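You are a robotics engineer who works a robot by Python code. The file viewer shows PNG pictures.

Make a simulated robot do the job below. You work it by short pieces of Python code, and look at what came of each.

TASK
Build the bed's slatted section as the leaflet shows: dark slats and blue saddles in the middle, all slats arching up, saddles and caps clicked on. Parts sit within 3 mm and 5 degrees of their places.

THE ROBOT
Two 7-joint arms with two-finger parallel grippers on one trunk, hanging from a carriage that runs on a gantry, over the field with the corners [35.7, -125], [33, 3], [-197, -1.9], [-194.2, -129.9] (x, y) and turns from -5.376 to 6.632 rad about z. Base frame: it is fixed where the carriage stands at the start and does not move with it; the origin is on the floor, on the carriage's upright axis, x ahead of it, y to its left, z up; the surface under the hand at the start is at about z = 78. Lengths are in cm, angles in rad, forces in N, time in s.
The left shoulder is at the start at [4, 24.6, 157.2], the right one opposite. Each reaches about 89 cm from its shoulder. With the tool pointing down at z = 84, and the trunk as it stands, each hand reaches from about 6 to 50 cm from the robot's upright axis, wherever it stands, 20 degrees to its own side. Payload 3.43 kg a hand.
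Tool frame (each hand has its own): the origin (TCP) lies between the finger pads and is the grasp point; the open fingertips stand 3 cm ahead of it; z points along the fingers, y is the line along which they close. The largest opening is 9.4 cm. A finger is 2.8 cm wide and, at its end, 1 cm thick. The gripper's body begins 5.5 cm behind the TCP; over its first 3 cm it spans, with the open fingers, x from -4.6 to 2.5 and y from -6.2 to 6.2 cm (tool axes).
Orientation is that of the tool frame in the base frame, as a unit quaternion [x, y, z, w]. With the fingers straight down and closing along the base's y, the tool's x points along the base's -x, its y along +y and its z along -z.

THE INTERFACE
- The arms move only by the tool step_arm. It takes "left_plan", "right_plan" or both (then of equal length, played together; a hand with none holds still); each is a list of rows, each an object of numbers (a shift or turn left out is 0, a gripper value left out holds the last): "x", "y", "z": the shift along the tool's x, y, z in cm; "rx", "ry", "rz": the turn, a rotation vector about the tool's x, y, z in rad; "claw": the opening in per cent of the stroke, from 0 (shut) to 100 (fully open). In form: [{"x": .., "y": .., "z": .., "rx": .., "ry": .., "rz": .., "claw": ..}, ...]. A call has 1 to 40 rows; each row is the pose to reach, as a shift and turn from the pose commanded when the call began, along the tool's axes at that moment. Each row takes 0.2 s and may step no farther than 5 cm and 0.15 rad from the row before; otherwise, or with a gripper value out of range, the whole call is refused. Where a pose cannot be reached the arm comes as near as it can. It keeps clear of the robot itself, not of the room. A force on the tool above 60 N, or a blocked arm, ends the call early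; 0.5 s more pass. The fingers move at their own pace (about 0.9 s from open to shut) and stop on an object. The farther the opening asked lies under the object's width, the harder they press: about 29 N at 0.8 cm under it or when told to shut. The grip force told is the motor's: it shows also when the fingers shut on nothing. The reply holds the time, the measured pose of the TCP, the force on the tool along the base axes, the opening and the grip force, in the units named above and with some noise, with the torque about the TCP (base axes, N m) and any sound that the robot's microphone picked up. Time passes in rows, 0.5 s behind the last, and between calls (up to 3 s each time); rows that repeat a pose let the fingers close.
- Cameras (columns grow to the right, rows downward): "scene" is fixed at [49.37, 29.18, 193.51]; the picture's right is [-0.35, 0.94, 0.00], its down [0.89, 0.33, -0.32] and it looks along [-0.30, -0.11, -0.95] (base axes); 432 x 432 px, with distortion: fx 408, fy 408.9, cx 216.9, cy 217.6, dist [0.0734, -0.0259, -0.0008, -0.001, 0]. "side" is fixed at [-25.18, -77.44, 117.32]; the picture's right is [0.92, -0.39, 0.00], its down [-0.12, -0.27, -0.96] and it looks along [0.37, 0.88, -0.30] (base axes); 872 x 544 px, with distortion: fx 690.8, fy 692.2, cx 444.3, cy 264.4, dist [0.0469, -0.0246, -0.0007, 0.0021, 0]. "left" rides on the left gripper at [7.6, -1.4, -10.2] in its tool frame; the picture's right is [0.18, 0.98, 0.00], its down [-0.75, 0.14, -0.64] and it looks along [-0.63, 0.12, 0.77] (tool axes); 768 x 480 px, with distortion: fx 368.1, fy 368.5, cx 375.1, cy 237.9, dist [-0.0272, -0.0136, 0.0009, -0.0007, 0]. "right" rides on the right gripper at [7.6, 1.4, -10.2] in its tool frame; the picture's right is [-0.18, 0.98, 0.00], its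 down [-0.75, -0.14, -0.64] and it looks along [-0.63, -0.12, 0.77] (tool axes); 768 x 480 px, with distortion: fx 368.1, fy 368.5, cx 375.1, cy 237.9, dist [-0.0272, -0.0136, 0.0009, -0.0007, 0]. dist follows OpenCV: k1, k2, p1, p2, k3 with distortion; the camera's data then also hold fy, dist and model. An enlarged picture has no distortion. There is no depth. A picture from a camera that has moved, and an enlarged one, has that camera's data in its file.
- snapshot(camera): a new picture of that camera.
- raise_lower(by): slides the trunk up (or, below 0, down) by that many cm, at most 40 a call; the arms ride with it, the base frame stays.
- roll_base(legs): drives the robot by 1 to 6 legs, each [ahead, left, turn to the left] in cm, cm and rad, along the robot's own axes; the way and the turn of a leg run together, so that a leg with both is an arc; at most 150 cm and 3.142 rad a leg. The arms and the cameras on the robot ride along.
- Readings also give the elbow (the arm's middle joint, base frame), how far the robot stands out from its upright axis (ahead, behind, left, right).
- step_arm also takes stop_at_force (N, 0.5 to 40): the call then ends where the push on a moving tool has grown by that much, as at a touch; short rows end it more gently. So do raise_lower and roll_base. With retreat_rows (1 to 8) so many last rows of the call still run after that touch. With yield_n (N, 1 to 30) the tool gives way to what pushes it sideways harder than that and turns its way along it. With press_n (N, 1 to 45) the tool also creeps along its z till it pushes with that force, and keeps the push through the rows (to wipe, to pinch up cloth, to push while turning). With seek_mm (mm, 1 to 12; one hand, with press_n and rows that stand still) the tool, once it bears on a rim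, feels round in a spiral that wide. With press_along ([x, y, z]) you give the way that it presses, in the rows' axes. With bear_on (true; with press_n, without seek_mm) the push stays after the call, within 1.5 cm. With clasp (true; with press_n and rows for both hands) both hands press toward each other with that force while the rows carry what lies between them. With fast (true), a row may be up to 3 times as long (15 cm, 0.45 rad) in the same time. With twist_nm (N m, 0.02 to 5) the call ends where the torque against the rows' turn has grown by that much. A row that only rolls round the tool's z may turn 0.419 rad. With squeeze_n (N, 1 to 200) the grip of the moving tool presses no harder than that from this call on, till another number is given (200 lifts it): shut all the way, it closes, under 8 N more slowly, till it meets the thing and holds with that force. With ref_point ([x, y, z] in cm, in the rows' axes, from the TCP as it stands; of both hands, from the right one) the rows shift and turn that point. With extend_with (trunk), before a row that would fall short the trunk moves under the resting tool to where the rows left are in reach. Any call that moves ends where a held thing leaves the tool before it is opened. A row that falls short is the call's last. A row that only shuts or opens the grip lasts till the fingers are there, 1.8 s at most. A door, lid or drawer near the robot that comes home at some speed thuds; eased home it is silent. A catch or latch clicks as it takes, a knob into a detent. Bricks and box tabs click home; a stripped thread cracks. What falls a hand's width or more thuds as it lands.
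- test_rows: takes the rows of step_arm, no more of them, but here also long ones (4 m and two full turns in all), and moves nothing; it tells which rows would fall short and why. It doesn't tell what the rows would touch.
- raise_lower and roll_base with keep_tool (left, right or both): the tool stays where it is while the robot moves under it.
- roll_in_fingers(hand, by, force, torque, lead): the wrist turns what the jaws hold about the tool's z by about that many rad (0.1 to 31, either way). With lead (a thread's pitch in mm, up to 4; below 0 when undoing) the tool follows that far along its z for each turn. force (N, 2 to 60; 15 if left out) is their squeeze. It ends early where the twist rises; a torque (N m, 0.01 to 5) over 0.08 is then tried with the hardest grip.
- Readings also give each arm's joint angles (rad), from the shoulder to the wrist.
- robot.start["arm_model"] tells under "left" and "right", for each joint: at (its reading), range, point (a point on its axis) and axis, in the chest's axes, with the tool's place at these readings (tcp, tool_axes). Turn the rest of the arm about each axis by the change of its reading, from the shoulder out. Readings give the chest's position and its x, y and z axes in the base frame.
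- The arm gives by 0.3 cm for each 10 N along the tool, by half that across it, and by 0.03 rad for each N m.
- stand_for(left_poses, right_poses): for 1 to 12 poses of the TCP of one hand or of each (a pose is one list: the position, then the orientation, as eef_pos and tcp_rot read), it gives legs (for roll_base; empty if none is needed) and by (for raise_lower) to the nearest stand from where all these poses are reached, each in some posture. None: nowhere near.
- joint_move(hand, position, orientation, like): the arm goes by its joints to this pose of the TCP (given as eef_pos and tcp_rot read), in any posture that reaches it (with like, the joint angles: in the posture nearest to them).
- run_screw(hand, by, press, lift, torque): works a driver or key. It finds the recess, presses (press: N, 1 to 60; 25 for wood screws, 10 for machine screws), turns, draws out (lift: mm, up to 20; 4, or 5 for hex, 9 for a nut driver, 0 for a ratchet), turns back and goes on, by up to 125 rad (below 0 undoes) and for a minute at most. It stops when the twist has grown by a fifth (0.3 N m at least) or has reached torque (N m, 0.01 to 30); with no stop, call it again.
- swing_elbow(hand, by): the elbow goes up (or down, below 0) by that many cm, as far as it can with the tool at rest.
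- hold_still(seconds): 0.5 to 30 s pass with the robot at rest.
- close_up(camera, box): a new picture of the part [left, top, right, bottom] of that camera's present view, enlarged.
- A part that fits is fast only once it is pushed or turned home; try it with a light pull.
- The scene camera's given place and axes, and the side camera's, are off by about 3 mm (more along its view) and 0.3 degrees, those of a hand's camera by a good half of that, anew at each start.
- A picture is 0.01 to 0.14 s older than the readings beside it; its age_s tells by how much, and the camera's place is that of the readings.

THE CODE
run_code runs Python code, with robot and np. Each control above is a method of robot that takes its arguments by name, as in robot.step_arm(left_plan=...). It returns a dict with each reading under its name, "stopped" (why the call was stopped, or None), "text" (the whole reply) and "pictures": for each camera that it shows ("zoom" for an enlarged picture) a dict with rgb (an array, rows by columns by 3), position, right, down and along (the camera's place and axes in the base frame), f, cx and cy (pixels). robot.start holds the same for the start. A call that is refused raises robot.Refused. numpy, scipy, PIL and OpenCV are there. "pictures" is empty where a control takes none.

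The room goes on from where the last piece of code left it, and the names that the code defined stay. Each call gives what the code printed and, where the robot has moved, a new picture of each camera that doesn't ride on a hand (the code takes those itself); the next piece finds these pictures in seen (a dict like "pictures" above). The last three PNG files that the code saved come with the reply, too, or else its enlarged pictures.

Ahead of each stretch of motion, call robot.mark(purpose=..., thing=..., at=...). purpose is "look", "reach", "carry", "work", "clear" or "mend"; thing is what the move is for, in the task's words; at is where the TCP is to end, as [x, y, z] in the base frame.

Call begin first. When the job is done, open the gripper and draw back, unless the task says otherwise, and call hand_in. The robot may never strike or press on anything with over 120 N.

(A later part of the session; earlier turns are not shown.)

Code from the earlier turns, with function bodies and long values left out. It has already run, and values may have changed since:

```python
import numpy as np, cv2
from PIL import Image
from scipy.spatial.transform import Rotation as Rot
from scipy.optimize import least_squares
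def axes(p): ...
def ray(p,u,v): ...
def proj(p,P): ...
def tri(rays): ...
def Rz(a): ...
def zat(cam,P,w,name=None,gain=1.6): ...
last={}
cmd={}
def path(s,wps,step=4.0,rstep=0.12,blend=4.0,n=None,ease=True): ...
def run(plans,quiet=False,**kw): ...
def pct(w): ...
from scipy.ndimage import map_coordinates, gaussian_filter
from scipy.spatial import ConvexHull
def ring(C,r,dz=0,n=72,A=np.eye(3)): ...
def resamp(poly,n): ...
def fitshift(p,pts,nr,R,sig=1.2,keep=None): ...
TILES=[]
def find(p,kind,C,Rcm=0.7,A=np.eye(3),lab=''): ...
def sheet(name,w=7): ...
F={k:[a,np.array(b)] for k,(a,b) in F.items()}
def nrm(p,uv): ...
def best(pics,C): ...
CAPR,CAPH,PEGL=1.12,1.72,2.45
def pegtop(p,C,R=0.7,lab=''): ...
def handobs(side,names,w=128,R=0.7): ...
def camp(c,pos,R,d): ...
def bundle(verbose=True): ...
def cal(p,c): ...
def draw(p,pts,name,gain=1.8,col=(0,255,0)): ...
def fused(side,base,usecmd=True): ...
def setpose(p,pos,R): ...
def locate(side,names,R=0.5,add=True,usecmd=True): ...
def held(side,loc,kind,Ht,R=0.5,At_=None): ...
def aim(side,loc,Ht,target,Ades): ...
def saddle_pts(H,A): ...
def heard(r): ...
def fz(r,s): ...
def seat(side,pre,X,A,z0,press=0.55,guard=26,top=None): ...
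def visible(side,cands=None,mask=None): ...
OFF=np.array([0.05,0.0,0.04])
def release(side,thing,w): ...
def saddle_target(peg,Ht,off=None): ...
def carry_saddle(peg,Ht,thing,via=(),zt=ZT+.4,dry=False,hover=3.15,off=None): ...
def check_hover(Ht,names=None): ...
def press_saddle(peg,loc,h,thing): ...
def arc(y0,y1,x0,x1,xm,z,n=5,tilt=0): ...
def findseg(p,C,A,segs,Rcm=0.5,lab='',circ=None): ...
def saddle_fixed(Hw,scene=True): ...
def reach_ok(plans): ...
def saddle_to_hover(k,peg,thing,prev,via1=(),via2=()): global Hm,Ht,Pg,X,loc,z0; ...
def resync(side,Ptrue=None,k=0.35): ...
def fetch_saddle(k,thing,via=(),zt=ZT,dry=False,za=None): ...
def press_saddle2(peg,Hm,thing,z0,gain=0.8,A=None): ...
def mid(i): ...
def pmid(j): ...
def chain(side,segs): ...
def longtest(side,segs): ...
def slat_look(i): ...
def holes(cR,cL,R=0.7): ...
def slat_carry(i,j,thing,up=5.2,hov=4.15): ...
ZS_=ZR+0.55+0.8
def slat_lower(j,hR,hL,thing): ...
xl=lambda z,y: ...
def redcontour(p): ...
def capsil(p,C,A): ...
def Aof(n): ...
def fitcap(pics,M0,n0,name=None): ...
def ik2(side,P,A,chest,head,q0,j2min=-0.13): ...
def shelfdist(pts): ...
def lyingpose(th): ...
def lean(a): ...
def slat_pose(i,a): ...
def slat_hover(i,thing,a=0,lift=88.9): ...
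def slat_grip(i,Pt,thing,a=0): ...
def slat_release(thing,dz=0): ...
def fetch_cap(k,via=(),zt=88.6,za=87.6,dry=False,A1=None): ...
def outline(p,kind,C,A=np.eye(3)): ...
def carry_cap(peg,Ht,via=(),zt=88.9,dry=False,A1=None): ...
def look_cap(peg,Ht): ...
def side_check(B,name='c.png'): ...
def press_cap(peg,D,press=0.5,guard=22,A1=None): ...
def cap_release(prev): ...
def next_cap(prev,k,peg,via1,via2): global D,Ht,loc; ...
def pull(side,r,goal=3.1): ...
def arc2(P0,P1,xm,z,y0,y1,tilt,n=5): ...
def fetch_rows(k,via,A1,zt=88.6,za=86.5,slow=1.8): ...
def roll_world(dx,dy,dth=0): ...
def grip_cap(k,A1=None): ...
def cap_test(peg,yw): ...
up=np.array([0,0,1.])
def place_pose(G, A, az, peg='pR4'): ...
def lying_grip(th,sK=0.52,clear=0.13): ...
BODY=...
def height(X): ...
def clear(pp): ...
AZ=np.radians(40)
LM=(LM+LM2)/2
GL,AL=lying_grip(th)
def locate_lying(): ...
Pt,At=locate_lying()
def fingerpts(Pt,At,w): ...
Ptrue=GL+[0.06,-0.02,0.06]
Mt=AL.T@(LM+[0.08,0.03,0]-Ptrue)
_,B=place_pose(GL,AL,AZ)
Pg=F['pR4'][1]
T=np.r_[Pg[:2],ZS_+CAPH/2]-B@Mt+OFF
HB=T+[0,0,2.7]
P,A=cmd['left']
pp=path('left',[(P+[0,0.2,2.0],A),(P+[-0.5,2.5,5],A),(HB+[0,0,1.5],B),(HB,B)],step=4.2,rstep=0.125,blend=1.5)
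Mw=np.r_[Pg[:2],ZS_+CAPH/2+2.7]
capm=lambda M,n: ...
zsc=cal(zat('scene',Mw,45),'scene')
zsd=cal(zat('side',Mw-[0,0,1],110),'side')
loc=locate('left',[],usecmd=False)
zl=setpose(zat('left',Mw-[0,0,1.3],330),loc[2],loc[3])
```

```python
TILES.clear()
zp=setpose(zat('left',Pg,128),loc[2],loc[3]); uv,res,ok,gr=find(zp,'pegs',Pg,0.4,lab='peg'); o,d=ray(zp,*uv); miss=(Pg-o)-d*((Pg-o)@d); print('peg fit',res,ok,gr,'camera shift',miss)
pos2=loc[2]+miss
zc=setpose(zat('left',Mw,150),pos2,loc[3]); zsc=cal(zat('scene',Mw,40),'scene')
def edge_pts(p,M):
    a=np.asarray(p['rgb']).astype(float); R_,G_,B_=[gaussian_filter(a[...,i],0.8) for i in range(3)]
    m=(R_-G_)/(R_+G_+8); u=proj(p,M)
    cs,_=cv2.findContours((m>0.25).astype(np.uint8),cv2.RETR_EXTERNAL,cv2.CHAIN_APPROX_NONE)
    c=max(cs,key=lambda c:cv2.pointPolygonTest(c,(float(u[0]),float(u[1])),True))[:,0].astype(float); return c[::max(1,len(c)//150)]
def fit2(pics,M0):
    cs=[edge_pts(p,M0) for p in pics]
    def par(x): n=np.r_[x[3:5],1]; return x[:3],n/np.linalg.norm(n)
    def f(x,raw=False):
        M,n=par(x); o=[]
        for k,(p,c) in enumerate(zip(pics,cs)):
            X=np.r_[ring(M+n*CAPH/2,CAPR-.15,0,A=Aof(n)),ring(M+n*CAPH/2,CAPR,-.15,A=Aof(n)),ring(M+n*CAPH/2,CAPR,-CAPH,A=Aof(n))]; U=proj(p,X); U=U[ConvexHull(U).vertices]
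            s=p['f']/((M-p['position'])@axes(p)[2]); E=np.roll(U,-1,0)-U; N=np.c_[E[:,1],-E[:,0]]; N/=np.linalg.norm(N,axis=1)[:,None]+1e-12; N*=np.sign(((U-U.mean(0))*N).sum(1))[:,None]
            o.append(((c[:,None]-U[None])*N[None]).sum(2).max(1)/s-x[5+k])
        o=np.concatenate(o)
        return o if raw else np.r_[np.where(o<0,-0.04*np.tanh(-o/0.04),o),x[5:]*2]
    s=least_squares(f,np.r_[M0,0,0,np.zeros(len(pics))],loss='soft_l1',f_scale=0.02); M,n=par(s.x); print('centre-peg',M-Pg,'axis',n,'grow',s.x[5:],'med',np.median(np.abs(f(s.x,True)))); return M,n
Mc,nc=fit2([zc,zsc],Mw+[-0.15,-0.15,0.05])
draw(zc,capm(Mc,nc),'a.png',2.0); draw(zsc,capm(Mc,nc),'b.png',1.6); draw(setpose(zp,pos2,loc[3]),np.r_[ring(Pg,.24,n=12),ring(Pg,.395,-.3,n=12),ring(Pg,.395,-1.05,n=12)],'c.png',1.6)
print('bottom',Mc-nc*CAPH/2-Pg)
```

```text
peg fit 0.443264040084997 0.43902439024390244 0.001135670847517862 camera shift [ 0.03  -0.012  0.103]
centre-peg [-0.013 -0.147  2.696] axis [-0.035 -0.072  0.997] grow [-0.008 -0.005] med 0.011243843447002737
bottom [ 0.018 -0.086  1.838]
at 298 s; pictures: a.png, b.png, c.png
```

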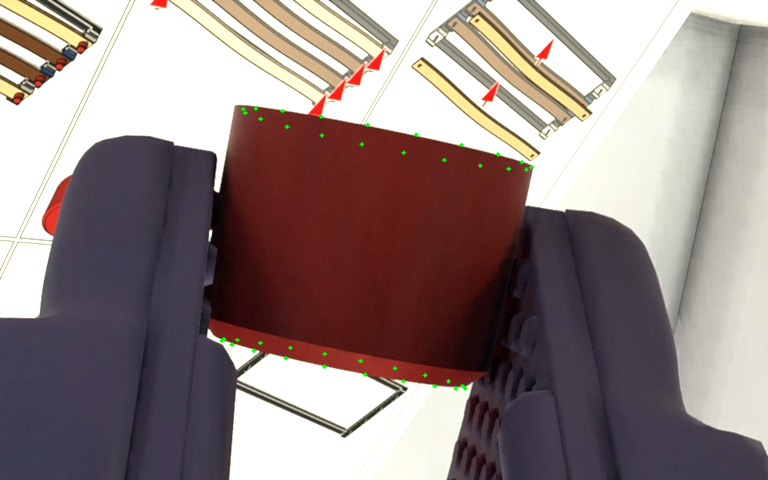

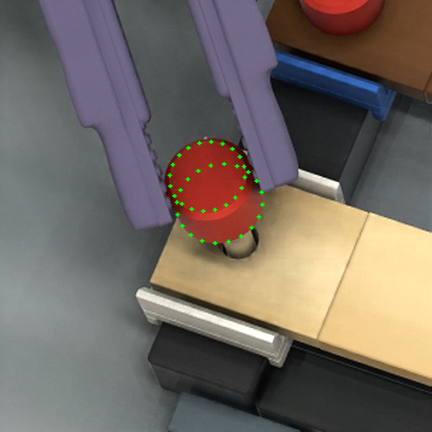

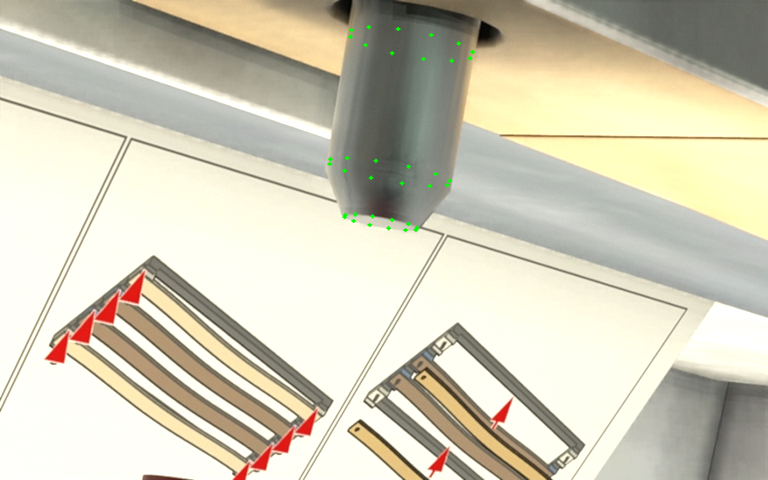

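```python
P,A=cmd['left']; Bc=Mc-nc*CAPH/2
rv=np.cross(nc,up)*0.85; Rr=Rot.from_rotvec(rv).as_matrix()
arm=loc[0]+miss-Bc            # TCP relative to the cap's mouth
Pn=P+(Rr@arm-arm)+np.r_[Pg[:2]-Bc[:2],0]; An=Rr@A
h=Bc[2]-Pg[2]; trav=h+Pg[2]-ZS_; z0=Pn[2]-trav; print(rv,Pn,z0)
zs=[Pn[2]-0.4,Pn[2]-1.0,Pn[2]-h+0.3,Pn[2]-h-0.15,Pn[2]-h-0.55,z0+0.2,z0+0.05,z0-0.08,z0-0.2,z0-0.32,z0-0.44]
pp=[(np.r_[Pn[:2],z],An,None) for z in zs]; assert reach_ok({'left':pp})
print([round(float(((p+BODY[-8:]@a.T)[:,2]).min()),1) for p,a,_ in pp][-1])
robot.mark(purpose='work',thing='cap',at=list(np.r_[Pn[:2],z0]))
r=run({'left':pp},stop_at_force=11)
Ms=np.r_[Pg[:2],ZS_+CAPH/2]
draw(cal(zat('scene',Ms,40),'scene'),capm(Ms,up),'a.png',1.6)
zat('left',Ms,260,'b.png',2.0)
```

```text
[-0.061  0.03   0.   ] [16.326 -1.004 88.476] 85.53225928404183
80.1
t 301.1 stopped: stopped in row 11 (left hand): the force on the tool changed by as much as was asked; the commanded pose now lies on the row's line, as far along as the tool got
  left [16.32 -1.11 85.6 ] dP [0. 0. 0.] dR [0. 0. 0.] F [0.8, 0.2, -0.9] M [0.08, -0.05, 0.02] w 2.22 29.4
  > left joints allow a turn about the tool's z of: [3.491, -2.094]
  > heard: snap
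  > stopped in row 11 (left hand): the force on the tool changed by as much as was asked; the commanded pose now lies on the row's line, as far along as the tool got
at 301 s; pictures: scene, side, a.png, b.png
```

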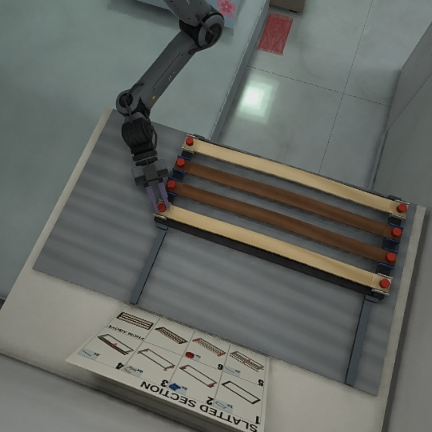

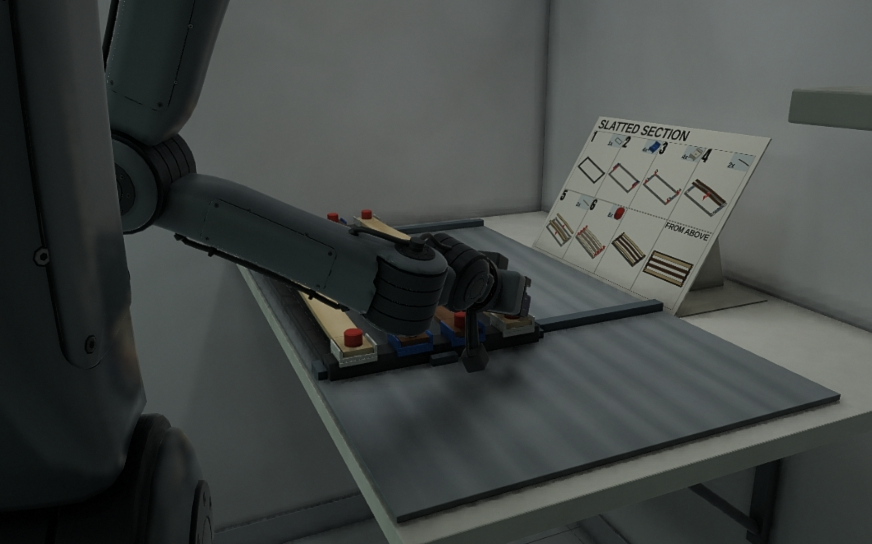

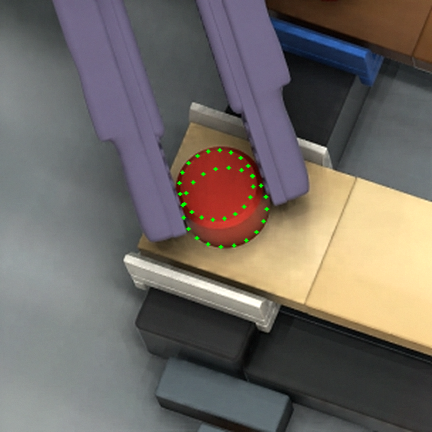

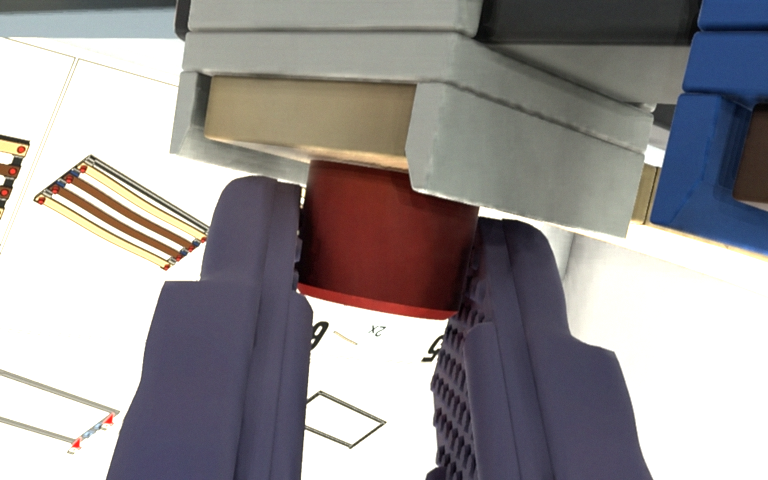

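```python
ok=pull('left',r,goal=2.8); print('held fast:',ok); assert ok
P,A=cmd['left']; E=np.array([12.,-10,101])
pp=[(P-[0,0,0.04],A,pct(3.3))]+path('left',[(P+[0,0,3]-A[:,2]*0.8,A,pct(3.3)),(E,A,100)],step=3.5,blend=1.5)
assert reach_ok({'left':pp})
robot.mark(purpose='clear',thing='cap',at=list(E))
r=run({'left':pp})
```

```text
t 301.8 stopped: None
  left [16.31 -1.11 85.6 ] dP [-0.01   0.    -0.063] dR [-0.004  0.001 -0.002] F [2.3, 0.5, -4.7] M [0.14, 0.07, -0.04] w 2.22 29.4
  > left joints allow a turn about the tool's z of: [3.491, -2.094]
held fast: True
t 304.7 stopped: None
  left [ 11.7   -9.87 100.84] dP [-0.3   0.13 -0.16] dR [-0.006 -0.001 -0.002] F [0.1, -0.7, -0.8] M [0.03, 0.0, 0.04] w 9.43 0.0
  > left joints allow a turn about the tool's z of: [2.618, 0.0]
at 305 s; pictures: scene, side
```

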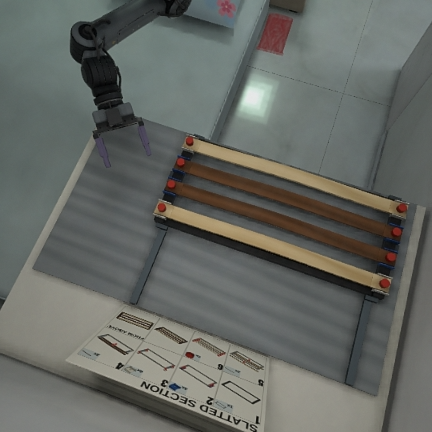

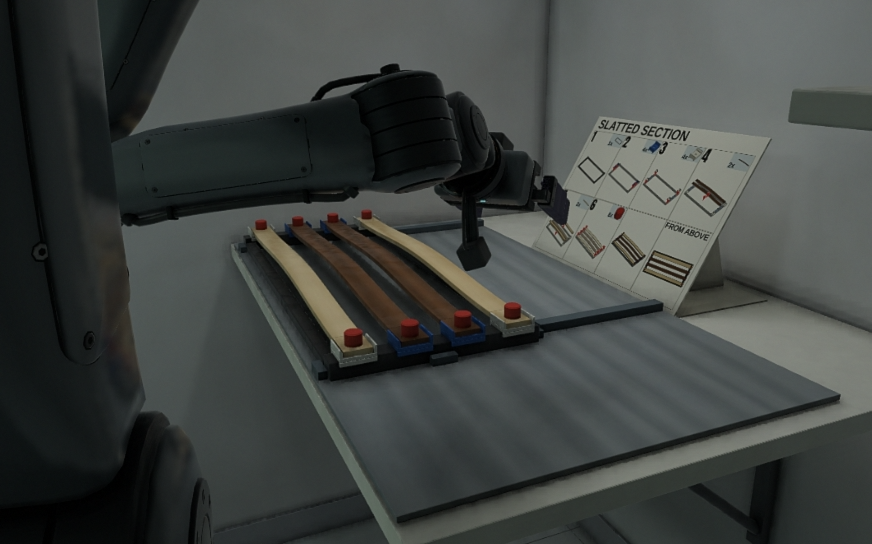

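```python
TILES.clear()
for s in 'RL':
    for j in (1,2,3,4):
        Pg=F['p%s%d'%(s,j)][1]; C=np.r_[Pg[:2],ZS_+CAPH]; rays=[]
        for c,w in (('side',100),('scene',60)):
            z=cal(zat(c,C-[0,0,.8],w),c); uv,res,ok,gr=find(z,'cap',C,0.4,lab=s+str(j)); rays.append(ray(z,*uv))
        X,e=tri(rays); print(s,j,X-C,e)
TILES.clear()
zat('side',(6.5,0,82),250,'a.png',2.4); zat('side',(5,64,82),165,'b.png',2.4); zat('scene',(6,32,82),290,'c.png',1.6)
im=Image.open('c.png'); im.resize((864,864),Image.LANCZOS).save('c.png')
```

```text
R 1 [-0.021  0.038 -0.025] [0.005, 0.005]
R 2 [-0.015  0.039 -0.024] [0.004, 0.004]
R 3 [-0.019  0.034 -0.034] [0.009, 0.009]
R 4 [-0.021  0.043 -0.034] [0.002, 0.002]
L 1 [-0.005  0.001 -0.024] [0.004, 0.004]
L 2 [-0.005  0.019 -0.038] [0.007, 0.007]
L 3 [-0.004 -0.001 -0.036] [0.005, 0.005]
L 4 [-0.001  0.001 -0.023] [0.001, 0.001]
at 305 s; pictures: a.png, b.png, c.png
```

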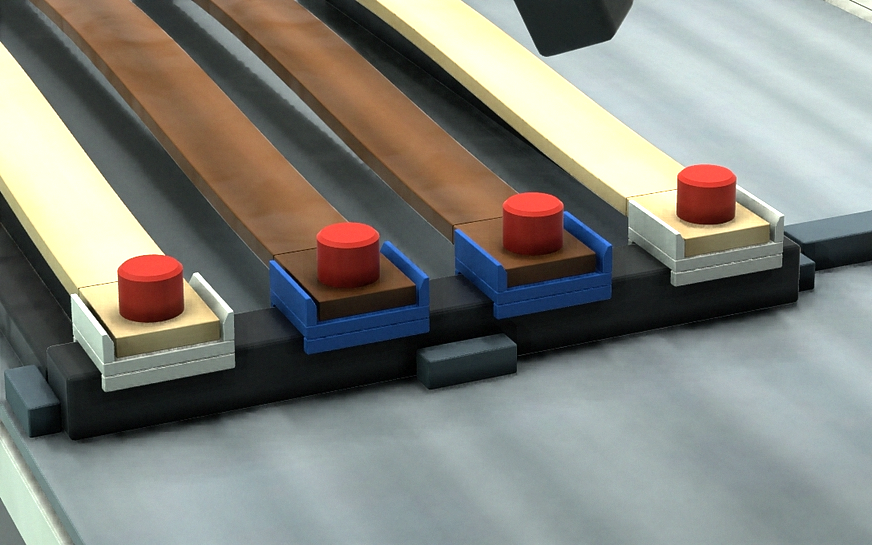

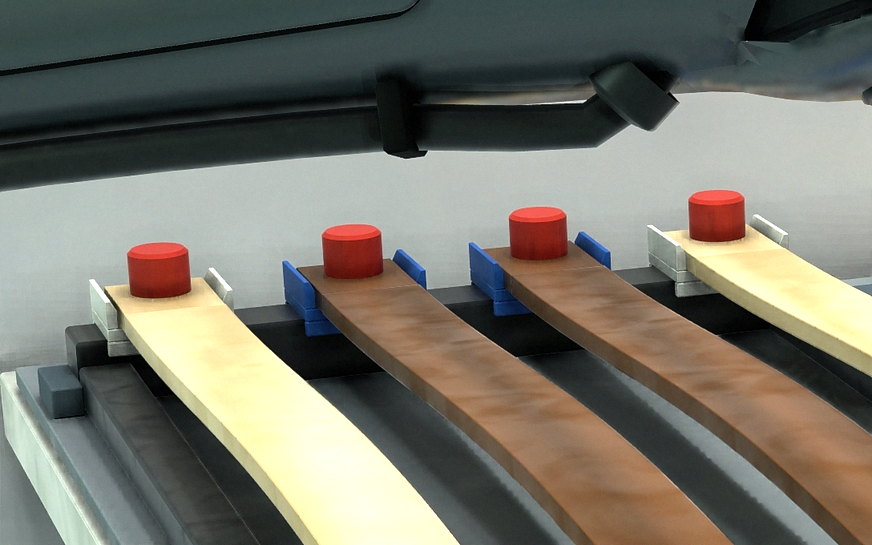

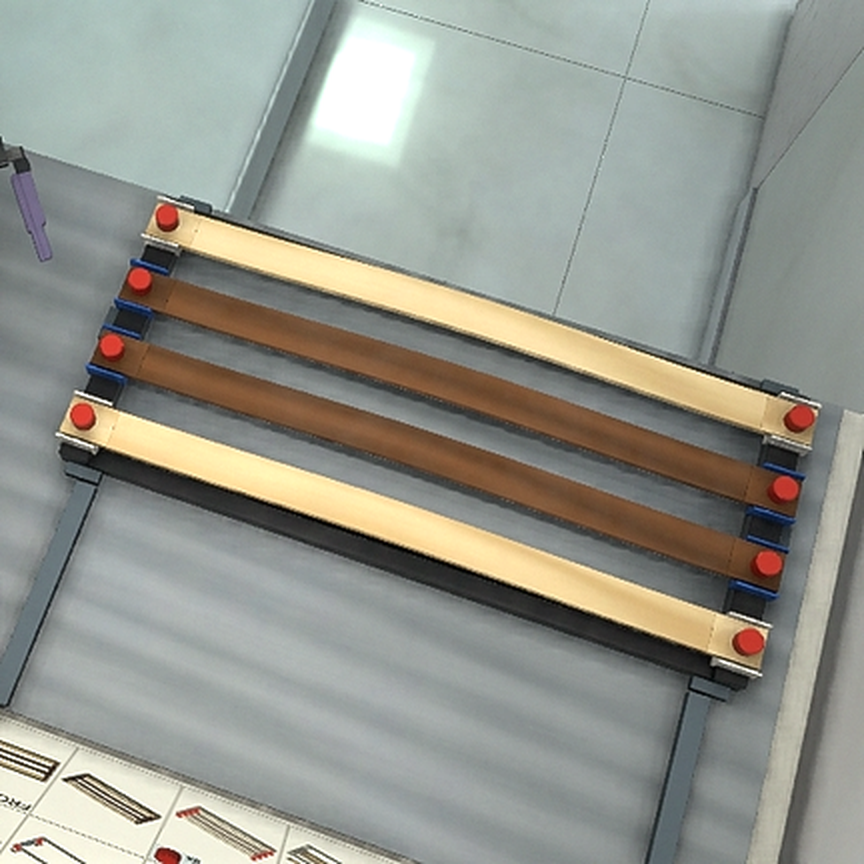

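Request:
hand_in()

```text
Handed in.
```

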